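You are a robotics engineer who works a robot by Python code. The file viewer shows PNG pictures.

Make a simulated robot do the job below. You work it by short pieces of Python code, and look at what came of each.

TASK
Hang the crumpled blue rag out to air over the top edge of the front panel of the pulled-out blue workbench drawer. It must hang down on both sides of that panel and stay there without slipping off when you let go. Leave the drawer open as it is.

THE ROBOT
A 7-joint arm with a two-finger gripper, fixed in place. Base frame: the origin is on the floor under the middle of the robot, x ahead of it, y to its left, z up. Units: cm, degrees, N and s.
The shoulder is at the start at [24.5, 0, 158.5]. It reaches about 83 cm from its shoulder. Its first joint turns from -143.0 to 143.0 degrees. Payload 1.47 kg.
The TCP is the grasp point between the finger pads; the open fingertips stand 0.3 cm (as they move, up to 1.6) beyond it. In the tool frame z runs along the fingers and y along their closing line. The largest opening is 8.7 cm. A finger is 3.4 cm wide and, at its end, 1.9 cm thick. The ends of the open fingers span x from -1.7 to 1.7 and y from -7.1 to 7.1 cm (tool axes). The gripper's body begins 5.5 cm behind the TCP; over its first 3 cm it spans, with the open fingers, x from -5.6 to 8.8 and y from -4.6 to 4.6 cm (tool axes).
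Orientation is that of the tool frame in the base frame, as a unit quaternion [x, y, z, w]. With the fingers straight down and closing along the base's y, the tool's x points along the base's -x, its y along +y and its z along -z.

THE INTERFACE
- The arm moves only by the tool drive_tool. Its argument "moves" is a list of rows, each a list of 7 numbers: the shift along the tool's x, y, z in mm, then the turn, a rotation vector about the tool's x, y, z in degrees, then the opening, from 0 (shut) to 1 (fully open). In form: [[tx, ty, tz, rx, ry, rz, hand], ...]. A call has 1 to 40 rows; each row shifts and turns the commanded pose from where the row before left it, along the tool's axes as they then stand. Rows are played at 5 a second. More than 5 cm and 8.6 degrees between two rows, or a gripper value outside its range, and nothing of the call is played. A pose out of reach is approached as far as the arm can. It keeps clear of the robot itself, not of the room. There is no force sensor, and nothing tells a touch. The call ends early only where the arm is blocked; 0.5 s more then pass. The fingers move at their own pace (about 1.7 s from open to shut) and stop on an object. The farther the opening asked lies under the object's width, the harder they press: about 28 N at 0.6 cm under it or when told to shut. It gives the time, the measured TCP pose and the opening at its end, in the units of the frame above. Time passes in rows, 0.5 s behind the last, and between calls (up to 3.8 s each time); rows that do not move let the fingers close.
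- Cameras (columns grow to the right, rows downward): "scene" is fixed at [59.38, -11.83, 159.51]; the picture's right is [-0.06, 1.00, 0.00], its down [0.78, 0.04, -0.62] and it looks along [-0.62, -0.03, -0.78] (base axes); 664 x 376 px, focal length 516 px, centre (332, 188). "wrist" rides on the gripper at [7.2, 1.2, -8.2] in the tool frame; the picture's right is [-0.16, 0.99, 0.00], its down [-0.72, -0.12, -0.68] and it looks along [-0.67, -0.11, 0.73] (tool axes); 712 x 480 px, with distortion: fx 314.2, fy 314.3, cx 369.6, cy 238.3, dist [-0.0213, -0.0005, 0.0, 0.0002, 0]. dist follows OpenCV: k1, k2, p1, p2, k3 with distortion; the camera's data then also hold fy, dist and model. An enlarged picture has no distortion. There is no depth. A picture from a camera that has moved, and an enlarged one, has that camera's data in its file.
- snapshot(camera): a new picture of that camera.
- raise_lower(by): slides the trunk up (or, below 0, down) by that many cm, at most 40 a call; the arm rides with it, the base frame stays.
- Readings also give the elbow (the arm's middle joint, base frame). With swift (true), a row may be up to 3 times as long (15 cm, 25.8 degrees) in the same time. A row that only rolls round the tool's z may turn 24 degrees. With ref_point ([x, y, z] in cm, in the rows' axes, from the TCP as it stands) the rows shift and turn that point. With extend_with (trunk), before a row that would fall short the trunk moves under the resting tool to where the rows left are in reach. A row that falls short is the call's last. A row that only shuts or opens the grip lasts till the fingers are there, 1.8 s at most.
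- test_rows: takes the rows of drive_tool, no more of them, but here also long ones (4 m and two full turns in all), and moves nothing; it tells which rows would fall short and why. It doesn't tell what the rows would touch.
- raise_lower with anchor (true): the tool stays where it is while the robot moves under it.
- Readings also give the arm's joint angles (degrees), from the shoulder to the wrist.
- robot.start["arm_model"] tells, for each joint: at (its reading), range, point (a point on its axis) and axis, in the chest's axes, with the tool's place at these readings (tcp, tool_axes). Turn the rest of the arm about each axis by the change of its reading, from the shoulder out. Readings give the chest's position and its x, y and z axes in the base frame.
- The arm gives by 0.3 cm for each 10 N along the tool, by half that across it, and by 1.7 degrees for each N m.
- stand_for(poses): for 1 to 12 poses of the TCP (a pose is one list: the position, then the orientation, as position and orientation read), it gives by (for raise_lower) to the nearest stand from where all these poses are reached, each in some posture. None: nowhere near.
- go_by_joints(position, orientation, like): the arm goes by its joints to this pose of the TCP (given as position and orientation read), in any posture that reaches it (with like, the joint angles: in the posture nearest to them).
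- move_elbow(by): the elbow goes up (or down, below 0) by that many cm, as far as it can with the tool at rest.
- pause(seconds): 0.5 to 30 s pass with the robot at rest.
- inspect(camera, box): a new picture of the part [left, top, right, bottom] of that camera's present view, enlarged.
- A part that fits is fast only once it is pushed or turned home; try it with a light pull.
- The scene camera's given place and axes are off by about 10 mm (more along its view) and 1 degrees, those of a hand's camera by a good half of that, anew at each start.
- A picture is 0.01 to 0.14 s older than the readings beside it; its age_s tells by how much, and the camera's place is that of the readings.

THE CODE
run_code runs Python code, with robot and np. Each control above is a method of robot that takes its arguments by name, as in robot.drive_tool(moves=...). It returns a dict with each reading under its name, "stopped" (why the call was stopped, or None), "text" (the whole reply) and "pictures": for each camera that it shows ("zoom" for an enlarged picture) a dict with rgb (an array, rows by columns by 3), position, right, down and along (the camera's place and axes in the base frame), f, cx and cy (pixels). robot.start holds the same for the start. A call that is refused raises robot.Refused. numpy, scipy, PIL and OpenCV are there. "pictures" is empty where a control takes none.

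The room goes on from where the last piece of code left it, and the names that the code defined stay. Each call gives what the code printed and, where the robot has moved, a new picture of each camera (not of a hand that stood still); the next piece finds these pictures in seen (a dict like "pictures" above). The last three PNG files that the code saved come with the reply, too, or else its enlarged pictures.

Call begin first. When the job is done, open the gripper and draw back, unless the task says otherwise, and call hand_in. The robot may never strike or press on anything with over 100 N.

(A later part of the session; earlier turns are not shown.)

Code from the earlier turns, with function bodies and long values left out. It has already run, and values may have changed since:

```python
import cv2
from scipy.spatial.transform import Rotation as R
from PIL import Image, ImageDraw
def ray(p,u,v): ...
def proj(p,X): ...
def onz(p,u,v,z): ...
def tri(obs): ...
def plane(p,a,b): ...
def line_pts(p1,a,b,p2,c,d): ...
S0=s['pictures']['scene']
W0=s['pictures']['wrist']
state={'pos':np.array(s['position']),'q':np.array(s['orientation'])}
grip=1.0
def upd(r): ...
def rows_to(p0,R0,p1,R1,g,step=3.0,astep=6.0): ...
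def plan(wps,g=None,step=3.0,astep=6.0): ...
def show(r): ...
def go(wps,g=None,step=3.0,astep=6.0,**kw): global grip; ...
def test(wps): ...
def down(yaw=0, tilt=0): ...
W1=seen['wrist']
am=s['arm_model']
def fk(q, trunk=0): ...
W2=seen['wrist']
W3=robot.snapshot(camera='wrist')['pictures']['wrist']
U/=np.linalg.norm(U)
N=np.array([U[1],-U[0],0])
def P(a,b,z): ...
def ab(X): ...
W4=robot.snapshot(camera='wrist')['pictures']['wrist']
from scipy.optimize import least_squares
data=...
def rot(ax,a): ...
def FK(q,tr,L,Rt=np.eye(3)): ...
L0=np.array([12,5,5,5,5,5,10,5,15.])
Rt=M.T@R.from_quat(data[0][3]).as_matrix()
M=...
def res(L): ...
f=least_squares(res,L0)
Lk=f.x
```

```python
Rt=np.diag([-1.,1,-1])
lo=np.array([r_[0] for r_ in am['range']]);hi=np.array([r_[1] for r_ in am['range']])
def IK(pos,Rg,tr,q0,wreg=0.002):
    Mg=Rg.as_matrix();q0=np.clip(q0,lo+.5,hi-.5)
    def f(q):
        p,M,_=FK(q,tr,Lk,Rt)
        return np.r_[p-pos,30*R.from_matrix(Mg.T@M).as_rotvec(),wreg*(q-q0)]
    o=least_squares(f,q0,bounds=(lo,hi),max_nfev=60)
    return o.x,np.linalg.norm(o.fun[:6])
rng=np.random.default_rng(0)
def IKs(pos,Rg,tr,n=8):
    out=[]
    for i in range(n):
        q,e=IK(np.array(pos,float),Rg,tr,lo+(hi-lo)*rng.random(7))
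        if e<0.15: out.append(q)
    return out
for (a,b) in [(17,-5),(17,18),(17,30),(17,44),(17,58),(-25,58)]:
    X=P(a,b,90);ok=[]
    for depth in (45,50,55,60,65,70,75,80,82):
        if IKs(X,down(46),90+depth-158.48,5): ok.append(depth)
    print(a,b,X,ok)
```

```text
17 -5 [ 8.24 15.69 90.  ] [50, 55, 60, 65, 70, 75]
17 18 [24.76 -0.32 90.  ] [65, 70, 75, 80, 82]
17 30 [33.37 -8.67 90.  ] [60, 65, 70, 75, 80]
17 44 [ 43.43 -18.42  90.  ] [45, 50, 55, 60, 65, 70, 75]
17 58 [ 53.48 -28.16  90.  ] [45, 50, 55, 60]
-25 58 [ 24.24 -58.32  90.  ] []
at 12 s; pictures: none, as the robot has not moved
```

```python
for nm,px in dict(bottle=(558,88),sponge=(482,118),stamp=(338,108),cyl=(485,55),stove=(385,55),card=(262,132),A=(353,241),B=(512,368),C=(554,261),D=(470,212)).items():
    print(nm,ab(onz(S0,*px,89)))
print('A',tri([(W2,484,87),(W4,384.5,104)]),'B',tri([(W2,369,258),(W4,375.5,361)]),'spot',tri([(W2,356.5,256.5),(W4,360.5,363)]))
t=test([(P(12,-2,110),down(0,18))])
t=test([(P(12,-2,110),down(-30,18))])
```

```text
bottle [  3.85 -39.27  89.  ]
sponge [ -1.35 -20.57  89.  ]
stamp [-22.52  -1.83  89.  ]
cyl [-13.02 -37.11  89.  ]
stove [-27.9  -20.98  89.  ]
card [-27.48  13.4   89.  ]
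A [ 1.94 17.76 89.  ]
B [31.37 16.07 89.  ]
C [25.97 -2.82 89.  ]
D [11.15 -0.72 89.  ]
A (array([ 13.4 , -10.79,  90.38]), [0.1, 0.1]) B (array([32.33, 11.75, 90.83]), [0.01, 0.01]) spot (array([34.26, 11.15, 90.49]), [0.05, 0.05])
would fall short: row 1, 2 (row 1: joint 1, 3 at its end (1 is at the shoulder); short by 10.2 cm and 29.0 degrees; another posture of the arm reaches the last pose; with extend_with the robot looks for a place from which the rows are in reach)
would fall short: row 1, 2, 3 (row 1: joint 1, 3 at its end (1 is at the shoulder); short by 6.8 cm and 29.0 degrees; another posture of the arm reaches the last pose; with extend_with the robot looks for a place from which the rows are in reach)
at 12 s; pictures: scene, wrist
```

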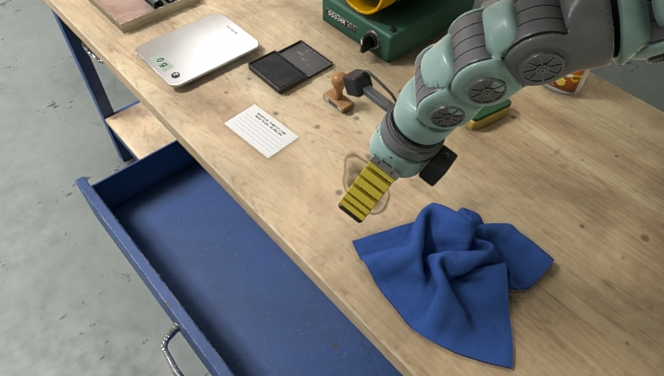

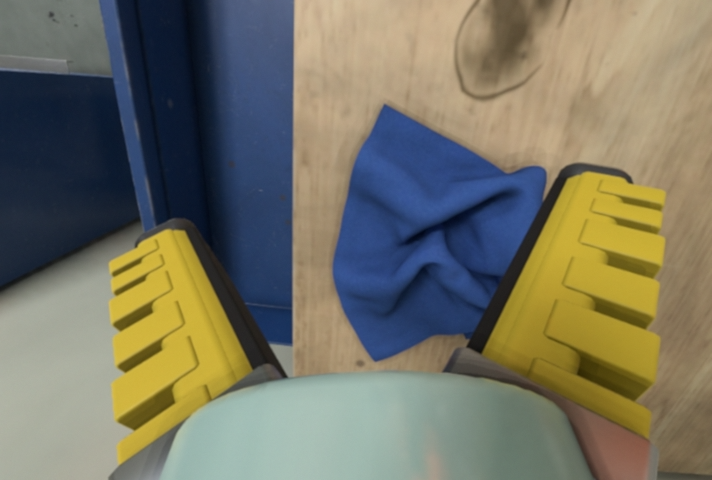

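```python
qn=np.array([44,-20,0,28,0,-15,0.])
for tr in (12,18,24):
  for X,Rg in [(P(17,-8,110),down(-44,10)),(P(17,-8,108),down(-44,0)),(P(17,-2,108),down(-44,15))]:
    q,e=IK(X,Rg,tr,qn);print(tr,ab(X),q,round(e,2))
for tr in (0,4,8):
  for a,b,z in [(30,-12,92),(2,-12,92),(26,-3,92),(11,0,92),(11,0,102),(17,19,91.5),(17,19,98)]:
    q,e=IK(P(a,b,z),down(46),tr,qn-[0,0,0,0,0,0,90]);print(tr,(a,b,z),q,round(e,2))
```

```text
12 [ 17.  -8. 110.] [103.6  -24.    36.    19.79  76.69  -6.34 -67.38] 4.26
12 [ 17.  -8. 108.] [ 104.12  -24.     36.     17.29  131.88   -7.66 -123.01] 1.41
12 [ 17.  -2. 108.] [ 94.75 -24.    36.    27.31  31.4  -15.28  -8.16] 2.54
18 [ 17.  -8. 110.] [ 88.14 -24.    27.08  21.25  45.66  -7.45 -37.47] 0.01
18 [ 17.  -8. 108.] [ 56.47 -24.     7.58  18.83  59.28  -1.8  -57.18] 0.04
18 [ 17.  -2. 108.] [ 43.77 -22.85   0.22  25.97   0.41 -16.78   0.31] 0.0
24 [ 17.  -8. 110.] [ 43.7  -20.2    0.02  16.73   0.28  -5.44   0.06] 0.0
24 [ 17.  -8. 108.] [ 43.68 -17.03  -0.01   9.52   0.06   4.34   0.25] 0.0
24 [ 17.  -2. 108.] [ 43.8  -17.42   0.12  18.39   0.42 -12.1    0.  ] 0.0
0 (30, -12, 92) [  50.18  -24.    -10.26   13.96   20.19    6.09 -135.02] 0.01
0 (2, -12, 92) [ 24.45 -24.     4.44  13.27  -8.28   6.43 -54.18] 0.01
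0 (26, -3, 92) [ 20.91 -24.   -28.11  20.63 -79.65  -5.05 -42.5 ] 0.01
0 (11, 0, 92) [-23.39 -24.   -30.13  23.25 -52.85  -6.56 -30.44] 0.01
0 (11, 0, 102) [  84.37  -24.     36.     20.8   104.42   -5.52 -163.34] 8.97
0 (17, 19, 91.5) [ 44.75 -17.31   0.95  30.79   1.24 -23.73 -89.65] 0.0
0 (17, 19, 98) [ 47.85 -20.45  -0.84  37.    -0.81 -28.87 -95.28] 0.12
4 (30, -12, 92) [  66.58  -19.15   -0.47    7.62    1.11    9.   -114.35] 0.0
4 (2, -12, 92) [ 20.23 -17.8    1.58   4.86  -3.36  11.35 -60.91] 0.0
4 (26, -3, 92) [ 61.37 -22.47  -3.15  19.17 -14.84  -3.16 -98.54] 0.0
4 (11, 0, 92) [ 34.8  -22.28   5.24  21.59  12.32  -6.53 -82.77] 0.0
4 (11, 0, 102) [  83.29  -24.     36.     22.17   79.2    -5.65 -136.54] 5.07
4 (17, 19, 91.5) [ 44.19 -14.96   0.46  26.45   0.75 -20.31 -89.9 ] 0.0
4 (17, 19, 98) [ 46.6  -18.62   2.1   33.3    2.42 -25.76 -89.65] 0.0
8 (30, -12, 92) [  67.52  -13.24   -0.01   -0.22    0.02   13.1  -113.55] 1.83
8 (2, -12, 92) [ 16.96 -13.51   0.01  -0.21  -0.02  13.22 -62.94] 2.39
8 (26, -3, 92) [  67.83  -18.07    0.21   13.24  -11.03    0.43 -102.46] 0.0
8 (11, 0, 92) [ 29.63 -18.36   1.84  16.27  12.04  -3.38 -84.47] 0.0
8 (11, 0, 102) [-33.07 -24.   -36.    22.85 -68.36  -6.12 -16.81] 1.12
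8 (17, 19, 91.5) [ 44.   -12.16   0.29  21.51   0.61 -16.51 -90.05] 0.0
8 (17, 19, 98) [ 44.44 -16.47   0.69  29.21   0.98 -22.48 -89.76] 0.0
at 12 s; pictures: none, as the robot has not moved
```

```python
def trunk(): return state['r']['chest position'][2]-149.98
def qnow(): return np.array(state['r']['joint angles'])
r=upd(robot.raise_lower(by=11));show(r);print(trunk())
X=P(17,-5,110);Rg=down(-44,12)
q,e=IK(X,Rg,trunk(),qn);print(q,e)
for s_ in np.linspace(0,1,6):
    p,M,pts=FK(qnow()*(1-s_)+q*s_,trunk(),Lk,Rt);print(ab(p),pts[:,2].min().round(1))
r=upd(robot.go_by_joints(position=list(map(float,X)),orientation=list(map(float,Rg.as_quat())),like=list(map(float,q))));show(r)
```

```text
{'time_s': 13.9, 'position': [15.98, -8.13, 120.68], 'orientation': [-0.493, 0.856, -0.078, -0.137], 'width': 8.68, 'joint angles': [140.4, -15.9, 36.0, 34.0, 33.1, -17.6, -148.0], 'elbow': [20.41, 11.83, 148.09], 'stopped': None}
22.920000000000016
[ 43.78 -21.16   0.1   20.67   0.34 -10.4    0.09] 6.680953487723853e-05
[  5.28  17.06 120.52] 137.9
[  6.66  16.78 117.92] 135.3
[  9.61  14.87 114.74] 132.5
[ 13.23  10.64 111.78] 129.9
[ 16.18   3.85 109.94] 128.2
[ 17.  -5. 110.] 127.9
Traceback (most recent call last):
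  File "code18", line 9, in <module>
    r=upd(robot.go_by_joints(position=list(map(float,X)),orientation=list(map(float,Rg.as_quat())),like=list(map(float,q))));show(r)
          ~~~~~~~~~~~~~~~~~~^^^^^^^^^^^^^^^^^^^^^^^^^^^^^^^^^^^^^^^^^^^^^^^^^^^^^^^^^^^^^^^^^^^^^^^^^^^^^^^^^^^^^^^^^^^^^^^
Refused: it found no way there; nothing moved
at 14 s; pictures: scene, wrist
```

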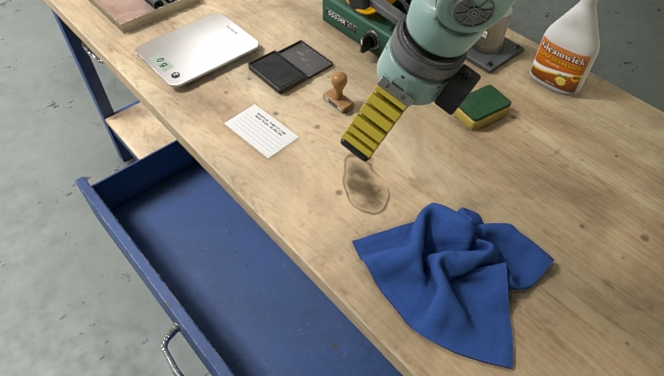

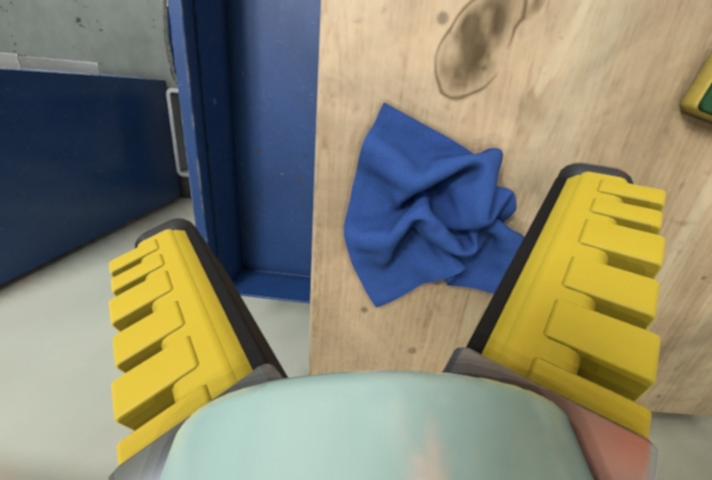

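```python
W5=seen['wrist']
def goq(q):
    p,M,_=FK(q,trunk(),Lk,Rt)
    try:
        r=upd(robot.go_by_joints(position=list(map(float,p)),orientation=list(map(float,R.from_matrix(M).as_quat())),like=list(map(float,q))));show(r);return r
    except robot.Refused as ex:
        print('refused',ex);return None
qa=qnow();qt=q.copy()
for s_ in (0.35,0.7,1.0):
    if goq(qa*(1-s_)+qt*s_) is None: break
```

```text
{'time_s': 15.9, 'position': [17.4, -4.57, 115.59], 'orientation': [-0.16, 0.978, -0.115, -0.063], 'width': 8.68, 'joint angles': [107.8, -18.2, 27.2, 29.9, 23.4, -14.9, -90.9], 'elbow': [16.98, 13.33, 145.61], 'stopped': None}
{'time_s': 17.9, 'position': [15.82, 5.4, 109.86], 'orientation': [0.152, 0.987, -0.035, -0.023], 'width': 8.68, 'joint angles': [69.4, -19.5, 9.5, 24.5, 8.3, -12.4, -42.0], 'elbow': [13.25, 14.83, 144.29], 'stopped': None}
refused it found no way there; nothing moved
at 18 s; pictures: scene, wrist
```

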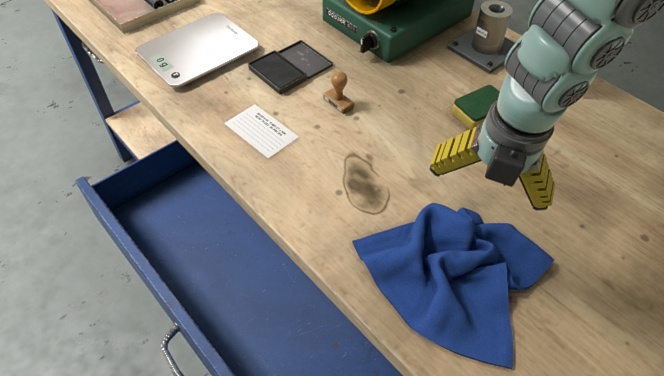

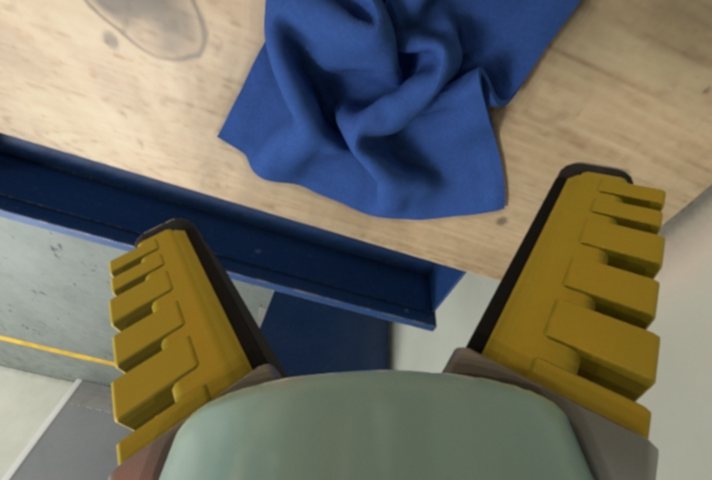

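```python
W6=seen['wrist']
for X,Rg in [(P(17,-5,110),down(-44,12)),(P(17,-5,108),down(-30,5)),(P(20,-8,108),down(-10,0)),(P(14,0,110),down(-44,15)),(P(26,-3,108),down(0,0)),(P(30,-12,108),down(0,0)),(P(4,-8,108),down(0,0))]:
    print(ab(X),end=' ');t=test([(X,Rg)])
```

```text
[ 17.  -5. 110.] every row is in reach
[ 17.  -5. 108.] every row is in reach
[ 20.  -8. 108.] every row is in reach
[ 14.  -0. 110.] every row is in reach
[ 26.  -3. 108.] every row is in reach
[ 30. -12. 108.] would fall short: row 2 (row 2: the arm is stretched; short by 0.9 cm and 1.0 degrees; the last pose is in reach with the trunk moved by -5.0 cm; with extend_with the robot looks for a place from which the rows are in reach)
[  4.  -8. 108.] would fall short: row 1 (row 1: the arm would meet the robot's body; short by 0.4 cm and 0.0 degrees; another posture of the arm reaches the last pose; with extend_with the robot looks for a place from which the rows are in reach)
at 18 s; pictures: scene, wrist
```

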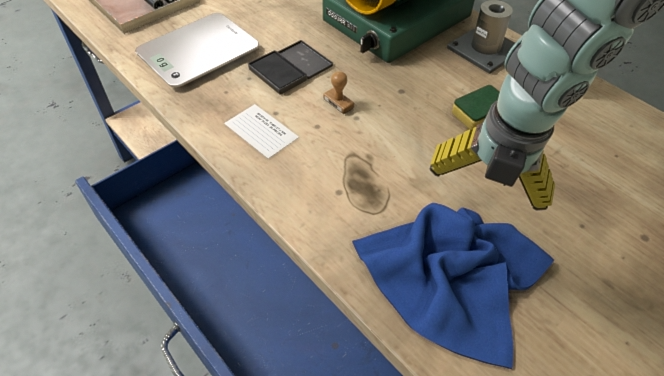

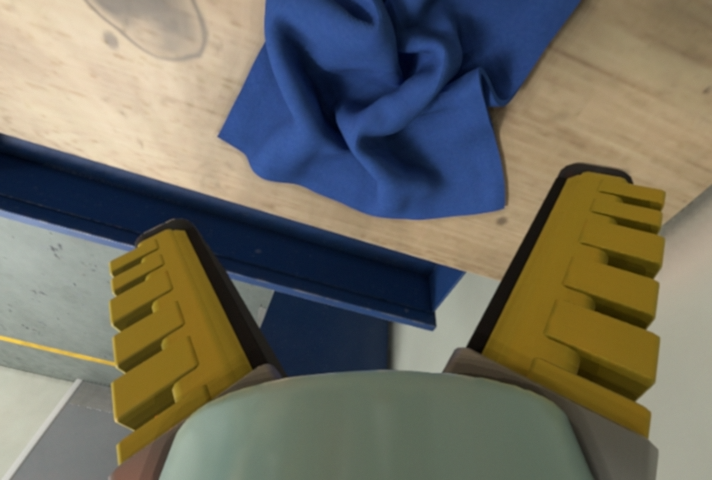

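```python
r=go([(P(17,-7,108),down(-35,6))])
W7=robot.snapshot(camera='wrist')['pictures']['wrist']
Image.fromarray(W7['rgb']).resize((1424,960),Image.LANCZOS).save('w7.png')
```

```text
{'time_s': 19.8, 'position': [6.58, 17.18, 107.89], 'orientation': [0.302, 0.952, 0.015, -0.053], 'width': 8.68, 'joint angles': [57.5, -18.8, 5.1, 14.5, 27.8, -2.7, -41.9], 'elbow': [9.76, 17.19, 144.72], 'stopped': None}
at 20 s; pictures: scene, wrist, w7.png
```

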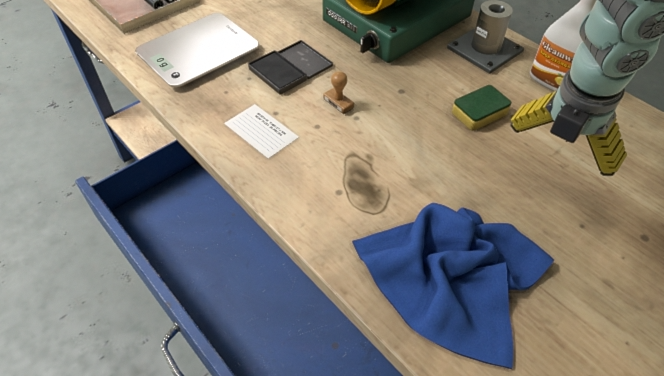

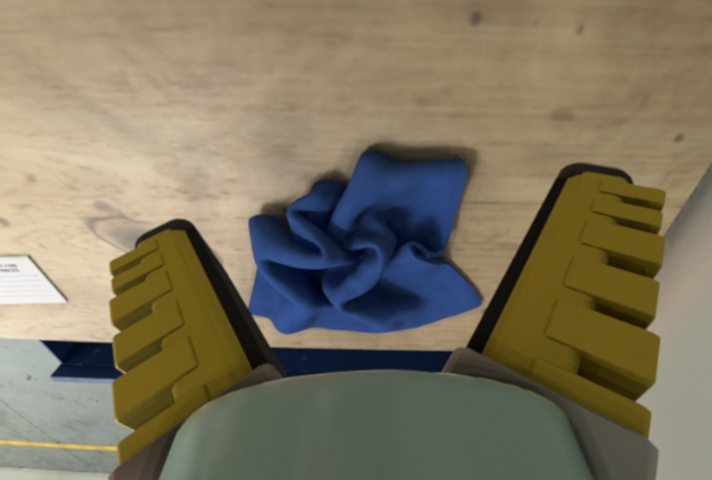

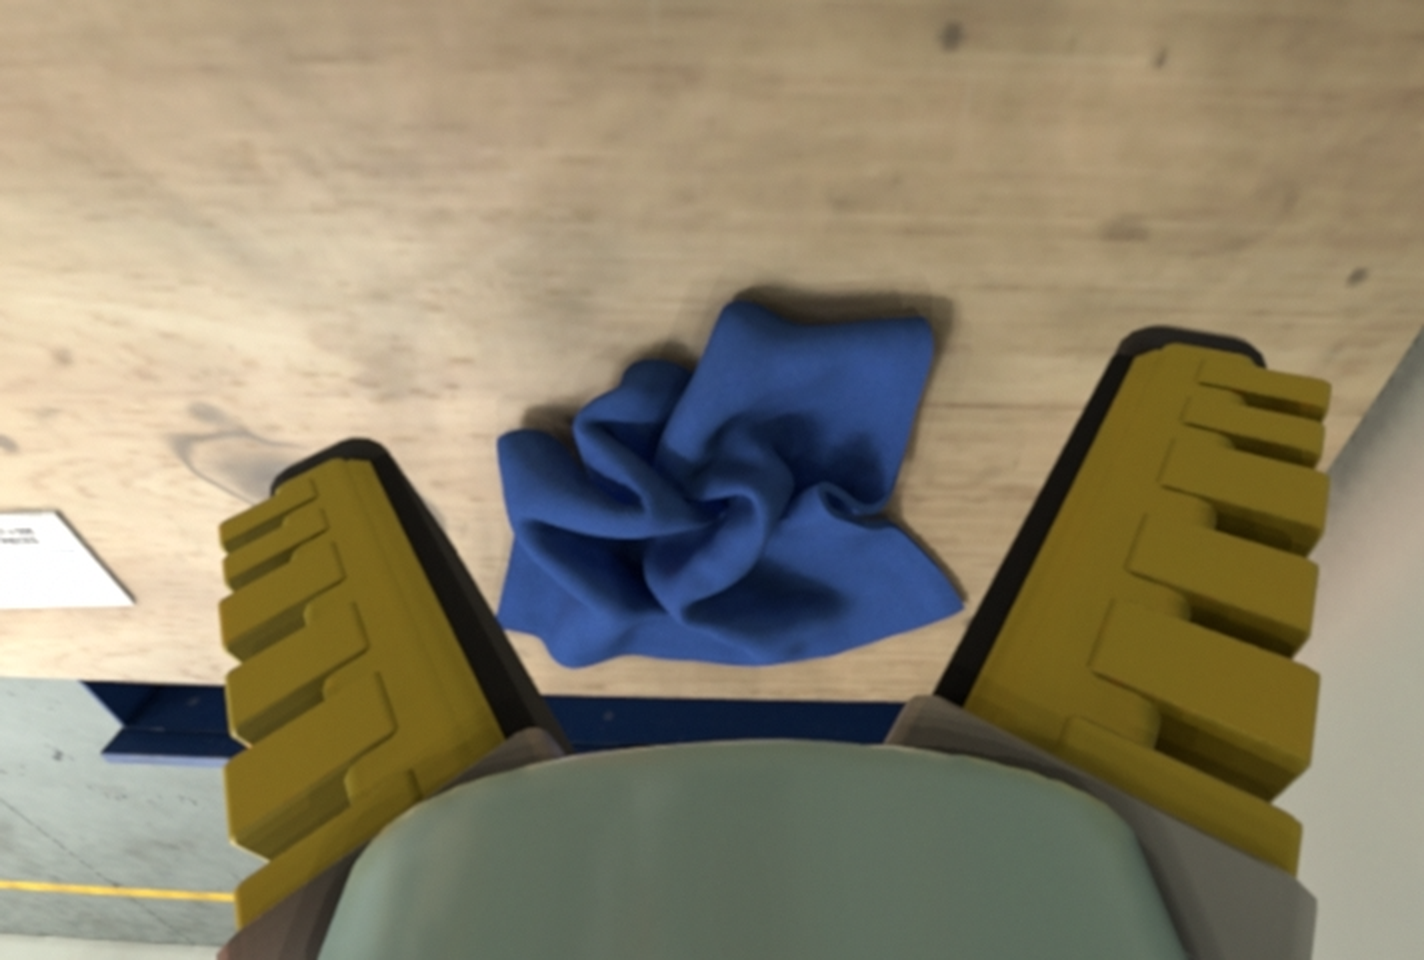

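```python
obs={
'A':[(S0,353,241),(W2,484,87),(W4,384.5,104),(W5,384,102),(W6,218,136)],
'B':[(S0,512,368),(W2,369,258),(W4,375.5,361),(W5,377,307),(W6,506,208),(W7,481.5,303)],
'spotB':[(W2,356.5,256.5),(W4,360.5,363),(W5,364,310),(W6,501,221)],
'stain':[(S0,339,192.5),(W2,608,14),(W5,442,18),(W6,110,39)],
'rust1':[(S0,335,346),(W0,601,103),(W1,490,37),(W2,363,42),(W3,521.5,154.5)],
'rust2':[(W0,539.5,183),(W1,443.5,134.5),(W2,260.5,30),(W3,427.5,173.5)],
'pfar':[(W2,170,210),(W3,361.5,360),(W6,434,330)],
'pnear':[(S0,76,181),(W7,52.5,380)],
'spotR':[(S0,645,238),(W7,476,17.5)],
'card':[(S0,268.5,158),(W7,67,302)],
'cab':[(W0,325,184),(W1,289,167.5),(W3,216,66.5)],
}
def corr(p,c):
    M=np.array([p['right'],p['down'],p['along']]).T
    M2=M@R.from_rotvec(np.radians(c[3:])).as_matrix()
    q=dict(p);q['position']=np.array(p['position'])+M@c[:3];q['right'],q['down'],q['along']=M2.T
    return q
names=list(obs)
X0=np.concatenate([tri(obs[k])[0] for k in names])
def resb(x):
    cw,cs=x[:6],x[6:12];out=[cw/0.5,cs/1.0]
    for i,k in enumerate(names):
        for p,u,v in obs[k]:
            out.append((proj(corr(p,cs if p is S0 else cw),x[12+3*i:15+3*i])-[u,v])/1.0)
    return np.concatenate(out)
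fb=least_squares(resb,np.r_[np.zeros(12),X0],loss='soft_l1')
cw,cs=fb.x[:6],fb.x[6:12];print(cw,cs,np.sqrt(np.mean(fb.fun[12:]**2)))
for i,k in enumerate(names):
    X=fb.x[12+3*i:15+3*i];print(k,X,ab(X),[ (proj(corr(p,cs if p is S0 else cw),X)-[u,v]).round(1).tolist() for p,u,v in obs[k]])
```

```text
[-0.   -0.52  0.58  0.42  0.25  0.18] [ 3.16  0.01  1.29  0.88 -2.1  -0.27] 6.700560874542307
A [ 13.14 -11.03  89.99] [ 1.23 17.11 89.99] [[-1.0, 0.3], [0.5, 0.6], [-0.2, 0.2], [-1.7, 0.0], [-0.1, -1.4]]
B [31.8  11.23 90.2 ] [30.2  15.02 90.2 ] [[0.5, 0.1], [0.6, 0.2], [0.1, 0.2], [-1.0, 0.0], [-2.6, -0.6], [0.7, 0.1]]
spotB [33.81 10.69 89.78] [31.21 16.84 89.78] [[-0.1, 0.4], [-0.1, 0.2], [-0.2, -0.5], [0.1, -0.2]]
stain [  3.08 -13.7   89.57] [-7.7  11.75 89.57] [[0.8, 0.2], [1.7, 0.2], [-1.1, -0.6], [0.9, 0.1]]
rust1 [ 24.01 -12.81  74.38] [ 7.52 26.16 74.38] [[2.3, 0.2], [-0.0, -0.0], [-0.6, 0.4], [-0.4, -0.1], [1.2, -0.2]]
rust2 [ 35.42 -18.19  74.07] [11.59 38.1  74.07] [[-0.7, 0.0], [-0.0, -0.1], [-0.2, -0.1], [0.7, 0.6]]
pfar [57.77 -4.77 85.19] [36.79 44.8  85.19] [[0.2, 0.6], [-0.5, 0.2], [-0.6, -0.9]]
pnear [ -0.11 -63.85  85.45] [-45.93  44.36  85.45] [[-0.1, -0.6], [0.4, -0.1]]
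spotR [ 7.78 27.03 86.72] [ 24.83 -13.22  86.72] [[-59.6, -0.2], [0.5, -0.1]]
card [ -3.81 -27.14  90.09] [-22.14  16.16  90.09] [[-0.1, -0.3], [0.1, -0.0]]
cab [ 74.67 -69.29   0.89] [  2.22 101.84   0.89] [[0.0, -0.2], [-0.4, 0.3], [0.2, 0.2]]
at 20 s; pictures: none, as the robot has not moved
```

```python
obs.pop('spotR');names=list(obs)
X0=np.concatenate([tri(obs[k])[0] for k in names])
fb=least_squares(resb,np.r_[np.zeros(12),X0],loss='soft_l1')
cw,cs=fb.x[:6],fb.x[6:12];print(cw,cs,np.sqrt(np.mean(fb.fun[12:]**2)))
for i,k in enumerate(names):
    X=fb.x[12+3*i:15+3*i];print(k,X,ab(X))
CW=lambda p:corr(p,cw)
CS=lambda p:corr(p,cs)
for z in (85,85.5,86):
    print(z,[ab(onz(CW(p),u,v,z))[:2] for p,u,v in [(W0,143,0),(W0,518,247),(W1,90,0),(W1,510,262),(W2,170,0),(W2,170,210),(W3,406,0),(W3,361.5,360),(W4,101,0),(W4,142,230),(W6,0,217),(W6,434,330)]])
for z in (89.5,90,90.5):
    print(z,[ab(onz(CW(p),u,v,z))[:2] for p,u,v in [(W2,432,0),(W3,683,0),(W3,612,167),(W4,294,0),(W4,293,370),(W6,0,133),(W6,500,278),(W7,0,338),(W7,450,351)]])
```

```text
[-0.04 -0.48  0.61  0.48  0.24  0.21] [ 0.41 -0.46  0.5   0.66 -0.21 -0.33] 0.6589710799001468
A [ 13.18 -11.04  90.06] [ 1.24 17.14 90.06]
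B [31.95 11.28 90.06] [30.34 15.09 90.06]
spotB [33.83 10.64 89.78] [31.19 16.89 89.78]
stain [  3.09 -13.68  89.63] [-7.67 11.74 89.63]
rust1 [ 24.06 -12.78  74.27] [ 7.57 26.17 74.27]
rust2 [ 35.46 -18.2   74.01] [11.61 38.13 74.01]
pfar [57.78 -4.82 85.18] [36.75 44.84 85.18]
pnear [ -0.11 -62.88  85.71] [-45.23  43.69  85.71]
card [ -3.8  -26.85  90.23] [-21.92  15.96  90.23]
cab [ 74.67 -69.4    0.68] [  2.14 101.92   0.68]
85 [array([-37.37,  43.72]), array([ 8.19, 44.11]), array([-26.01,  43.85]), array([28.73, 44.47]), array([ 7.88, 44.54]), array([36.86, 44.91]), array([-5.84, 44.43]), array([36.91, 44.79]), array([-5.48, 44.47]), array([18.07, 45.28]), array([-34.33,  45.05]), array([37.06, 45.27])]
85.5 [array([-37.15,  43.52]), array([ 7.64, 43.91]), array([-25.73,  43.61]), array([28.16, 44.22]), array([ 7.66, 44.37]), array([36.21, 44.74]), array([-5.75, 44.44]), array([36.34, 44.8 ]), array([-5.39, 44.07]), array([17.81, 44.86]), array([-33.6 ,  44.37]), array([36.69, 44.58])]
86 [array([-36.94,  43.33]), array([ 7.09, 43.7 ]), array([-25.46,  43.37]), array([27.59, 43.98]), array([ 7.44, 44.21]), array([35.55, 44.57]), array([-5.66, 44.46]), array([35.77, 44.81]), array([-5.3 , 43.67]), array([17.56, 44.45]), array([-32.87,  43.69]), array([36.33, 43.9 ])]
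89.5 [array([-2.22, 25.22]), array([-6.99, 25.04]), array([ 5.12, 24.99]), array([-5.66, 25.  ]), array([33.88, 25.51]), array([-21.84,  24.94]), array([36.34, 25.04]), array([-38.78,  25.13]), array([28.03, 25.85])]
90 [array([-2.3 , 25.37]), array([-6.87, 25.41]), array([ 5.02, 25.37]), array([-5.55, 24.86]), array([33.32, 25.37]), array([-21.21,  24.51]), array([35.93, 24.6 ]), array([-37.74,  24.41]), array([27.82, 25.11])]
90.5 [array([-2.37, 25.52]), array([-6.74, 25.78]), array([ 4.93, 25.74]), array([-5.44, 24.73]), array([32.76, 25.23]), array([-20.59,  24.08]), array([35.52, 24.17]), array([-36.69,  23.69]), array([27.62, 24.37])]
at 20 s; pictures: none, as the robot has not moved
```

```python
def ragmask(rgb):
    h=cv2.cvtColor(rgb,cv2.COLOR_RGB2HSV)
    return (h[...,0]>100)&(h[...,0]<125)&(h[...,1]>90)
def ortho(p,z,a0,a1,b0,b1,sc=16,fn=None,grid=5):
    aa=np.arange(a0,a1,1/sc);bb=np.arange(b0,b1,1/sc)
    A_,B_=np.meshgrid(aa,bb)
    X=A_[...,None]*U+B_[...,None]*N+[0,0,z]
    d=X-p['position'];x=d@p['right']/(d@p['along']);y=d@p['down']/(d@p['along'])
    if p.get('dist') is not None:
        k1,k2,p1,p2,k3=p['dist'];r2=x*x+y*y;f=1+k1*r2+k2*r2*r2;x=x*f;y=y*f
    im=cv2.remap(p['rgb'],(p['cx']+p['f']*x).astype('f4'),(p['cy']+p.get('fy',p['f'])*y).astype('f4'),cv2.INTER_CUBIC)
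    I=Image.fromarray(im);D=ImageDraw.Draw(I,'RGBA')
    for a in range(int(np.ceil(a0/grid))*grid,int(a1)+1,grid):
        D.line([((a-a0)*sc,0),((a-a0)*sc,I.height)],fill=(255,255,255,70));D.text(((a-a0)*sc+2,2),str(a),fill=(255,0,0))
    for b in range(int(np.ceil(b0/grid))*grid,int(b1)+1,grid):
        D.line([(0,(b-b0)*sc),(I.width,(b-b0)*sc)],fill=(255,255,255,70));D.text((2,(b-b0)*sc+2),str(b),fill=(255,0,0))
    if fn:I.save(fn)
    return I
ortho(CW(W5),90.1,-5,40,-10,30,fn='o1.png')
r=go([(P(15,8,107),down(10,0)),(P(15,19,106),down(46,0))],g=0.5)
```

```text
{'time_s': 23.3, 'position': [24.35, -2.47, 106.12], 'orientation': [-0.392, 0.92, 0.001, 0.002], 'width': 4.54, 'joint angles': [45.9, -11.7, 2.9, 20.8, 6.6, -16.1, -93.1], 'elbow': [17.24, 5.62, 139.31], 'stopped': None}
at 23 s; pictures: scene, wrist, o1.png
```

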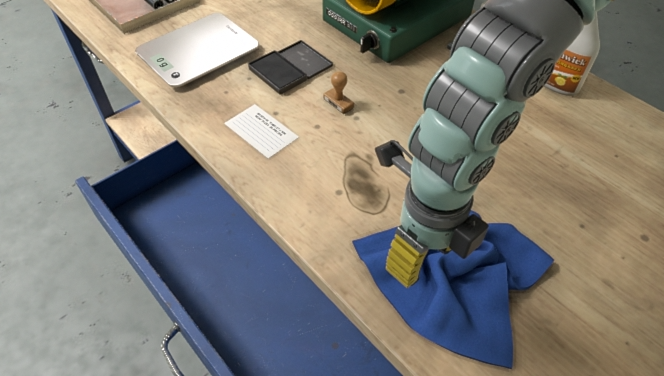

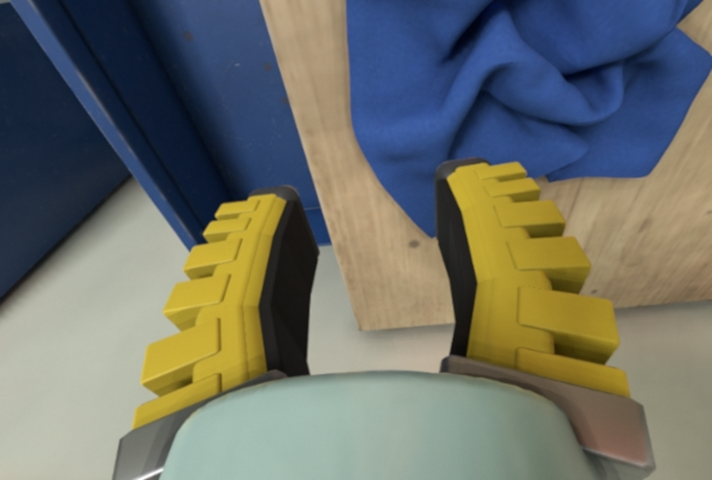

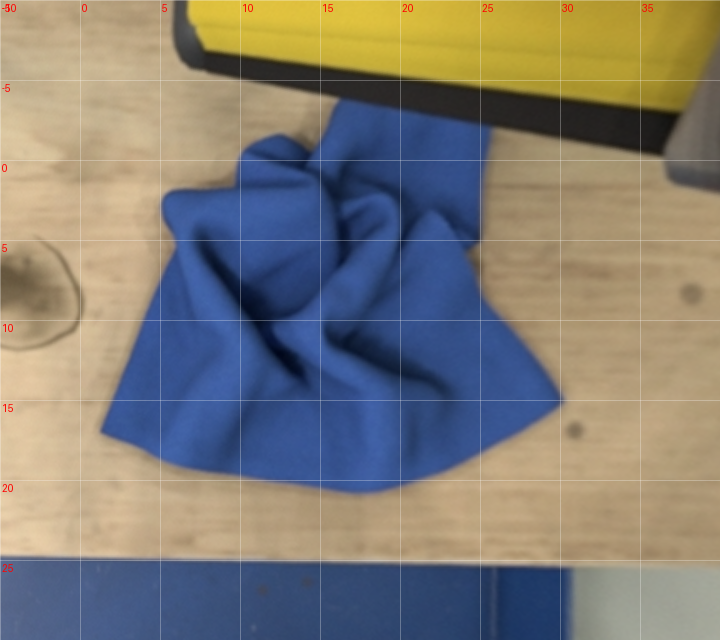

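```python
def tool_pt(p,u,v,xplane,pos=None,q=None):
    pos=state['pos'] if pos is None else pos;Rq=R.from_quat(state['q'] if q is None else q)
    o,d=ray(p,u,v);o=Rq.inv().apply(o-pos);d=Rq.inv().apply(d)
    return o+d*(xplane-o[0])/d[0]
W8=seen['wrist']
for px in [(292,186),(250,192),(441,163),(484,158)]:
    print(px,tool_pt(CW(W8),*px,1.5),tool_pt(W8,*px,1.5))
r=upd(robot.raise_lower(by=-11));show(r);print(trunk())
r=go([(P(15.5,19,95),down(46,0))])
```

```text
(292, 186) [ 1.5  -2.57  2.09] [ 1.5  -2.58  1.22]
(250, 192) [ 1.5  -4.18  2.09] [ 1.5  -4.18  1.21]
(441, 163) [1.5  2.76 2.22] [1.5  2.74 1.38]
(484, 158) [1.5  4.19 2.15] [1.5  4.17 1.33]
{'time_s': 25.2, 'position': [24.4, -2.47, 95.2], 'orientation': [-0.391, 0.921, 0.0, 0.002], 'width': 4.54, 'joint angles': [47.5, -11.6, 2.7, 20.7, 6.2, -16.0, -94.5], 'elbow': [17.17, 5.36, 128.23], 'stopped': None}
12.189999999999998
{'time_s': 25.9, 'position': [24.36, -2.19, 94.96], 'orientation': [-0.391, 0.921, -0.001, 0.001], 'width': 4.54, 'joint angles': [47.3, -11.5, 2.2, 20.4, 5.1, -15.7, -94.3], 'elbow': [17.37, 6.14, 127.99], 'stopped': None}
at 26 s; pictures: scene, wrist
```

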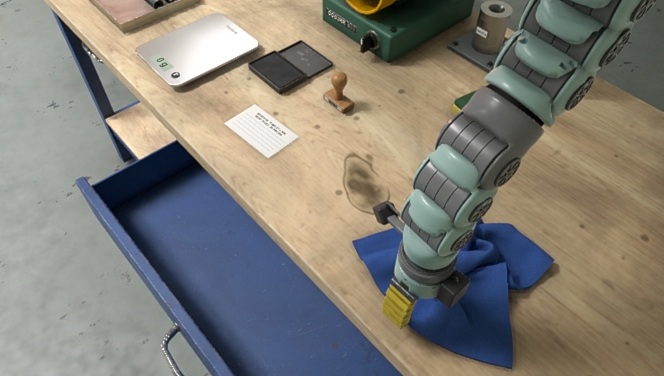

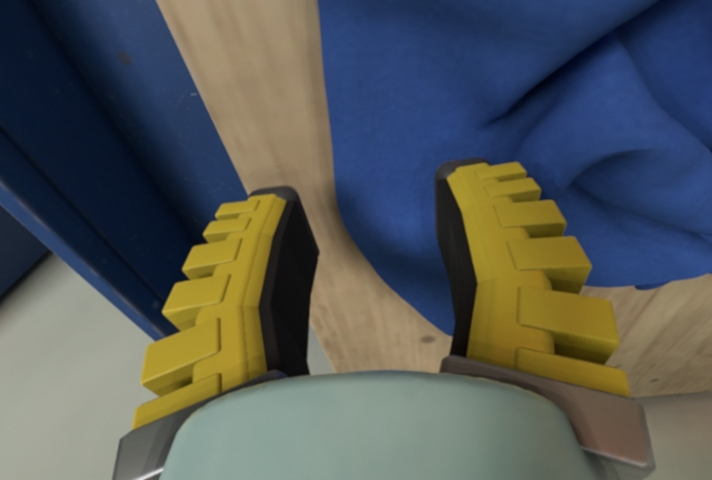

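```python
def step(t=(0,0,0),rv=(0,0,0),g=None,n=1):
    global grip
    if g is not None: grip=g
    return upd(robot.drive_tool(moves=[[*map(float,t),*map(float,rv),float(grip)]]*n))
r=step((0,0,10),n=2);z0=r['position'][2];print(ab(r['position']))
for i in range(1,8):
    r=step((0,0,2));print(i,round(z0-0.2*i,2),ab(r['position']),r['width'],r['stopped'])
    if r['position'][2]-(z0-0.2*i)>0.2: break
```

```text
[15.53 19.04 93.05]
1 92.85 [15.49 18.91 92.81] 4.54 None
2 92.65 [15.45 18.95 92.5 ] 4.54 None
3 92.45 [15.38 18.96 92.32] 4.54 None
4 92.25 [15.45 19.06 92.16] 4.54 None
5 92.05 [15.52 19.07 91.97] 4.54 None
6 91.85 [15.49 19.14 91.91] 4.55 None
7 91.65 [15.39 18.98 91.87] 4.55 None
at 30 s; pictures: scene, wrist
```

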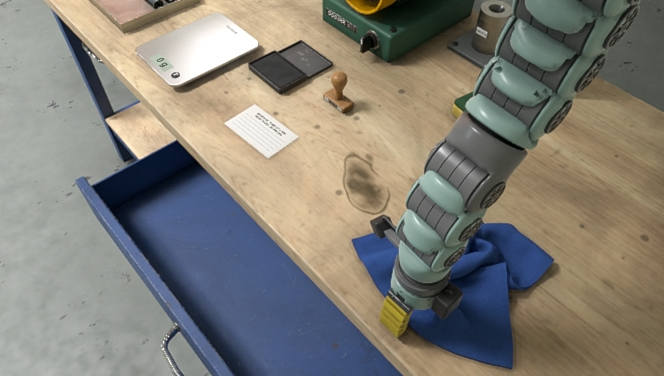

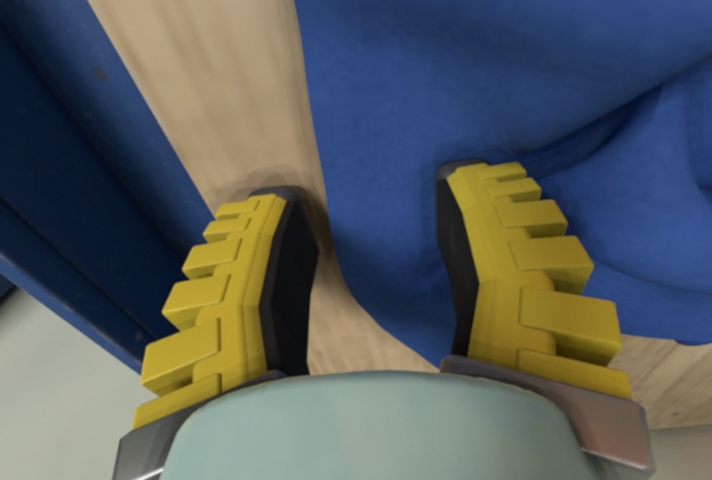

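```python
rows=[[0,0,-0.3,0,0,0,g] for g in (0.42,0.34,0.26,0.18,0.1,0.0)]+[[0,0,0,0,0,0,0.0]]*3
r=upd(robot.drive_tool(moves=rows));grip=0.0;show(r)
```

```text
{'time_s': 38.5, 'position': [24.16, -2.05, 92.01], 'orientation': [-0.392, 0.92, 0.005, -0.002], 'width': 0.82, 'joint angles': [45.6, -8.7, 1.8, 15.7, 5.1, -12.4, -94.4], 'elbow': [18.57, 4.17, 126.65], 'stopped': None}
at 39 s; pictures: scene, wrist
```

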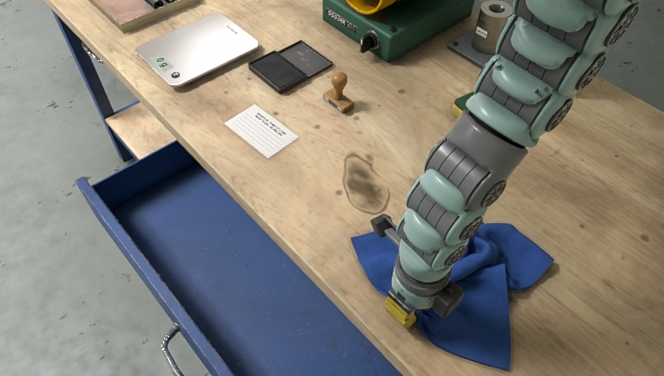

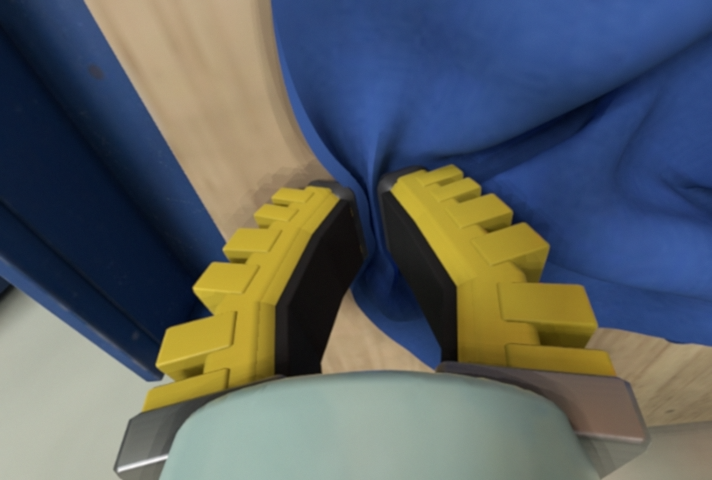

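```python
r=go([(P(15.5,18,102),down(46,0))],step=1.2)
```

```text
{'time_s': 40.8, 'position': [24.01, -1.25, 101.58], 'orientation': [-0.39, 0.921, -0.008, 0.001], 'width': 0.82, 'joint angles': [57.3, -16.7, 4.6, 28.8, 6.5, -21.3, -98.9], 'elbow': [15.51, 9.59, 131.7], 'stopped': None}
at 41 s; pictures: scene, wrist
```

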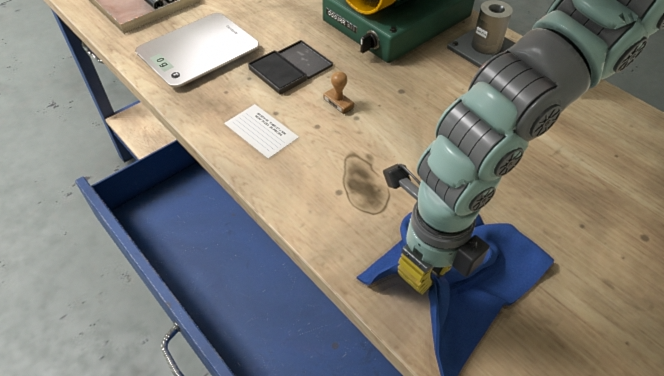

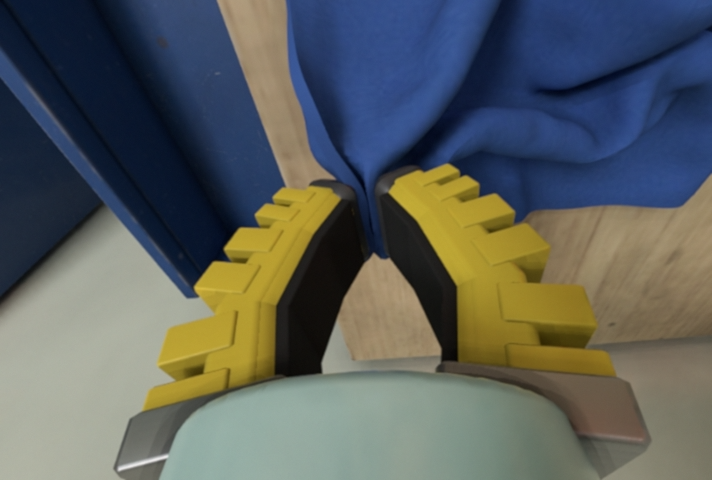

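```python
r=upd(robot.raise_lower(by=12));show(r)
sA=robot.snapshot(camera='scene')['pictures']['scene']
Image.fromarray(sA['rgb']).save('a.png')
r=upd(robot.raise_lower(by=12));show(r);print(trunk())
r=upd(robot.pause(seconds=1.5))
```

```text
{'time_s': 43.1, 'position': [23.94, -1.34, 113.69], 'orientation': [-0.39, 0.921, -0.008, 0.001], 'width': 0.01, 'joint angles': [57.8, -16.7, 4.7, 28.8, 6.6, -21.3, -99.3], 'elbow': [15.48, 9.65, 143.49], 'stopped': None}
{'time_s': 45.3, 'position': [23.99, -1.37, 125.57], 'orientation': [-0.39, 0.921, -0.007, 0.002], 'width': 0.01, 'joint angles': [58.0, -16.6, 4.6, 28.7, 6.5, -21.2, -99.7], 'elbow': [15.64, 9.87, 155.44], 'stopped': None}
35.95000000000002
at 47 s; pictures: scene, wrist, a.png
```

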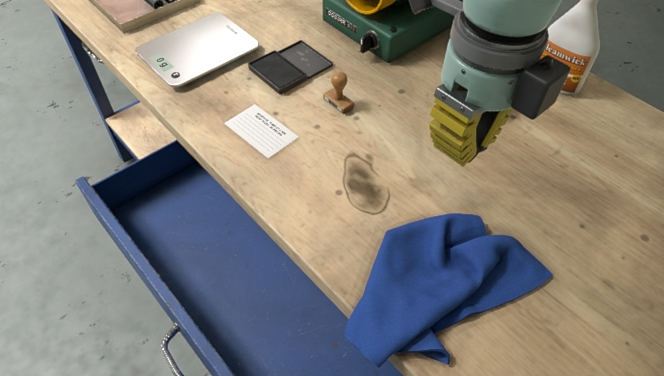

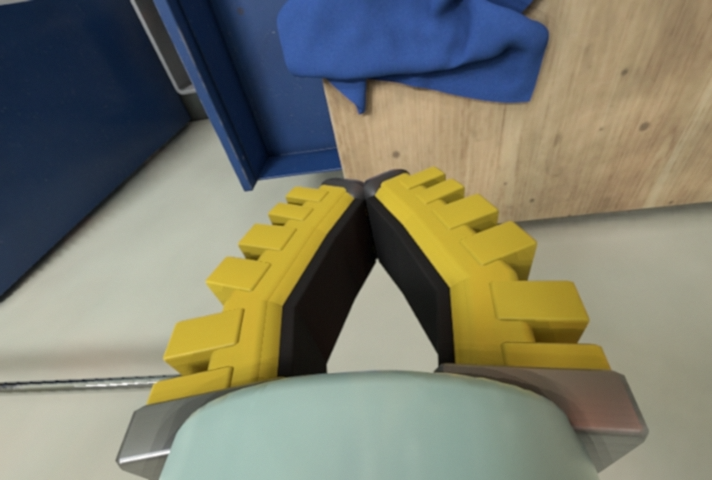

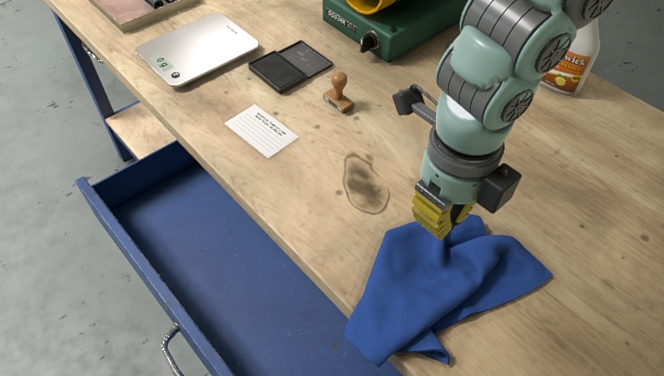

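```python
r=upd(robot.raise_lower(by=-14))
r=go([(P(8,22,110),down(46,15))],g=1.0)
r=step(n=5)
W9=robot.snapshot(camera='wrist')['pictures']['wrist']
ortho(CW(W9),90.5,-5,40,-10,35,fn='o1.png')
z=robot.inspect(camera='scene',box=[330,190,570,376])
Image.fromarray(z['pictures']['zoom']['rgb']).save('z.png')
```

```text
{'time_s': 50.2, 'position': [21.61, -9.55, 109.92], 'orientation': [-0.387, 0.913, -0.049, -0.121], 'width': 8.71, 'joint angles': [58.4, -12.4, 3.7, 25.4, -9.9, -20.8, -95.3], 'elbow': [18.51, 6.25, 139.39], 'stopped': None}
at 51 s; pictures: scene, wrist, o1.png, z.png
```

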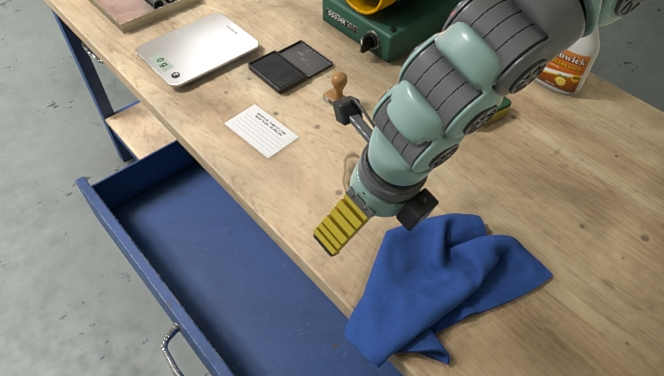

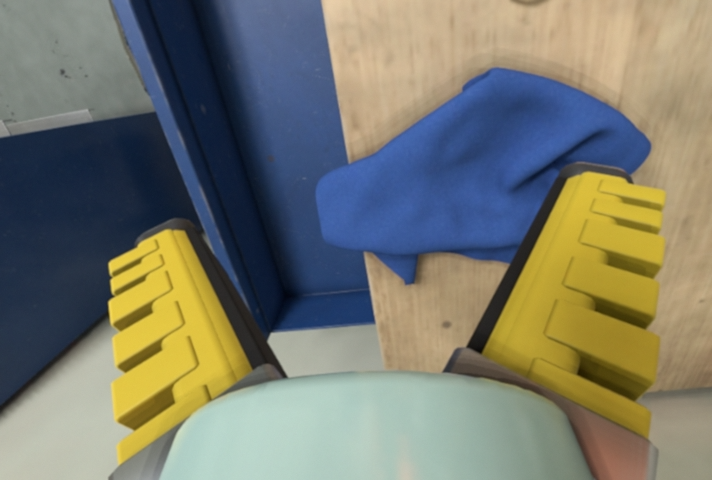

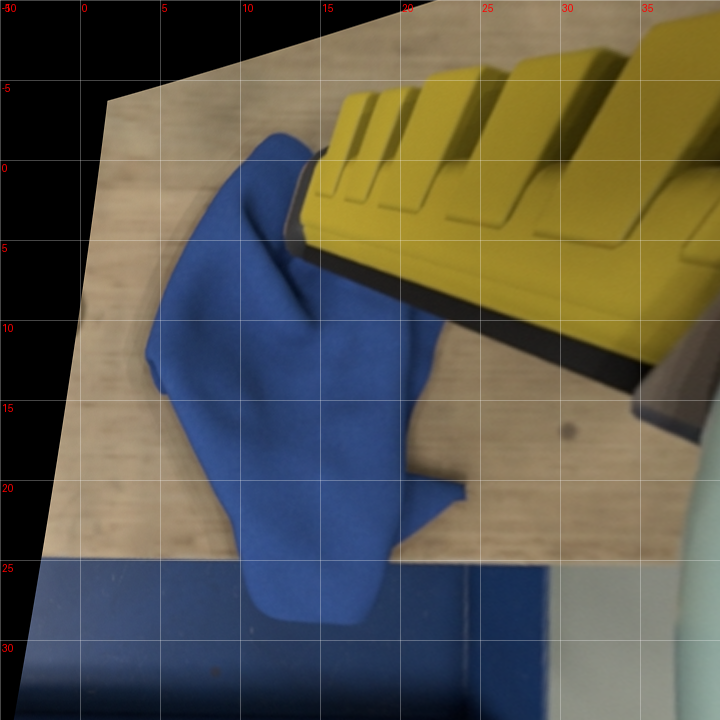

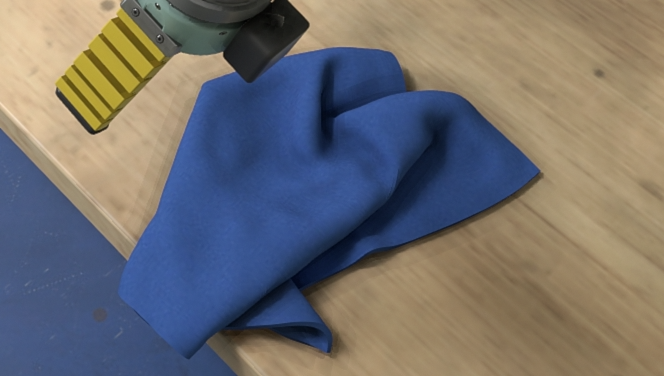

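```python
def side(th,yaw=45.9): return down(yaw)*R.from_euler('x',-th,degrees=True)
for th in (45,60,70):
  for tr in (-15,-10,-5,0,5):
    out=[]
    for X in (P(14.5,27.5,90),P(14.5,34,95)):
        q,e=IK(X,side(th),tr,np.array([48,10,0,8,0,-35,-90.]));out.append((q.round(0).tolist(),round(e,2)))
    print(th,tr,out)
print(trunk())
```

```text
45 -15 [([-79.0, 4.0, 36.0, -17.0, 75.0, -38.0, -126.0], np.float64(2.92)), ([6.0, 34.0, 36.0, -17.0, -33.0, -25.0, -96.0], np.float64(1.59))]
45 -10 [([11.0, -3.0, 30.0, 20.0, 81.0, -39.0, -63.0], np.float64(0.0)), ([9.0, 30.0, 30.0, -17.0, -19.0, -22.0, -100.0], np.float64(0.0))]
45 -5 [([16.0, -0.0, 20.0, 17.0, 53.0, -39.0, -75.0], np.float64(0.0)), ([-10.0, 1.0, 32.0, 11.0, 78.0, -39.0, -78.0], np.float64(0.0))]
45 0 [([47.0, 5.0, 1.0, 12.0, -0.0, -36.0, -94.0], np.float64(0.0)), ([27.0, 8.0, 12.0, 12.0, 23.0, -39.0, -90.0], np.float64(0.0))]
45 5 [([50.0, 10.0, -0.0, 2.0, -4.0, -26.0, -93.0], np.float64(1.96)), ([49.0, 13.0, -0.0, 2.0, -3.0, -30.0, -93.0], np.float64(1.3))]
60 -15 [([8.0, 26.0, 26.0, -16.0, -8.0, -25.0, -105.0], np.float64(0.0)), ([33.0, 30.0, 12.0, -17.0, -11.0, -28.0, -95.0], np.float64(0.0))]
60 -10 [([19.0, 21.0, 16.0, -12.0, 4.0, -26.0, -104.0], np.float64(0.0)), ([49.0, 26.0, -0.0, -12.0, -3.0, -29.0, -92.0], np.float64(0.0))]
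60 -5 [([34.0, 9.0, 7.0, 7.0, 11.0, -39.0, -94.0], np.float64(0.01)), ([47.0, 18.0, 0.0, -2.0, -3.0, -35.0, -93.0], np.float64(0.0))]
60 0 [([49.0, 11.0, -0.0, 2.0, -5.0, -33.0, -93.0], np.float64(2.86)), ([48.0, 14.0, -0.0, 2.0, -4.0, -36.0, -93.0], np.float64(2.68))]
60 5 [([49.0, 10.0, -0.0, 2.0, -5.0, -30.0, -93.0], np.float64(6.39)), ([48.0, 13.0, -0.0, 2.0, -4.0, -34.0, -93.0], np.float64(5.84))]
70 -15 [([49.0, 24.0, 0.0, -14.0, -4.0, -29.0, -91.0], np.float64(0.0)), ([49.0, 27.0, -1.0, -12.0, -3.0, -34.0, -92.0], np.float64(0.0))]
70 -10 [([47.0, 18.0, 1.0, -5.0, -4.0, -34.0, -93.0], np.float64(0.0)), ([48.0, 20.0, 0.0, -3.0, -4.0, -39.0, -93.0], np.float64(0.25))]
70 -5 [([49.0, 12.0, -0.0, 2.0, -5.0, -38.0, -93.0], np.float64(2.5)), ([48.0, 17.0, -0.0, -0.0, -4.0, -39.0, -93.0], np.float64(2.76))]
70 0 [([49.0, 11.0, -0.0, 2.0, -5.0, -35.0, -93.0], np.float64(5.91)), ([48.0, 14.0, -0.0, 2.0, -4.0, -38.0, -93.0], np.float64(5.72))]
70 5 [([49.0, 10.0, -0.0, 2.0, -5.0, -33.0, -93.0], np.float64(9.42)), ([48.0, 13.0, -0.0, 2.0, -4.0, -36.0, -93.0], np.float64(8.89))]
21.950000000000017
at 51 s; pictures: none, as the robot has not moved
```

```python
r=go([(P(14.5,36,111),down(46,0))],g=0.55)
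r=upd(robot.raise_lower(by=-11,anchor=True));show(r);print(trunk())
t=test([(P(14.5,36,112),side(60))])
```

```text
{'time_s': 53.0, 'position': [35.6, -14.62, 111.03], 'orientation': [-0.392, 0.92, 0.001, 0.001], 'width': 4.92, 'joint angles': [54.1, -4.3, -1.0, 23.3, -2.0, -26.8, -100.3], 'elbow': [26.46, -2.15, 137.74], 'stopped': None}
{'time_s': 55.1, 'position': [35.58, -14.65, 111.0], 'orientation': [-0.392, 0.92, 0.0, 0.001], 'width': 4.92, 'joint angles': [52.4, -7.1, -2.2, 33.9, -4.6, -38.1, -101.9], 'elbow': [26.58, -1.32, 130.15], 'stopped': None}
11.04000000000002
every row is in reach
at 55 s; pictures: scene, wrist
```

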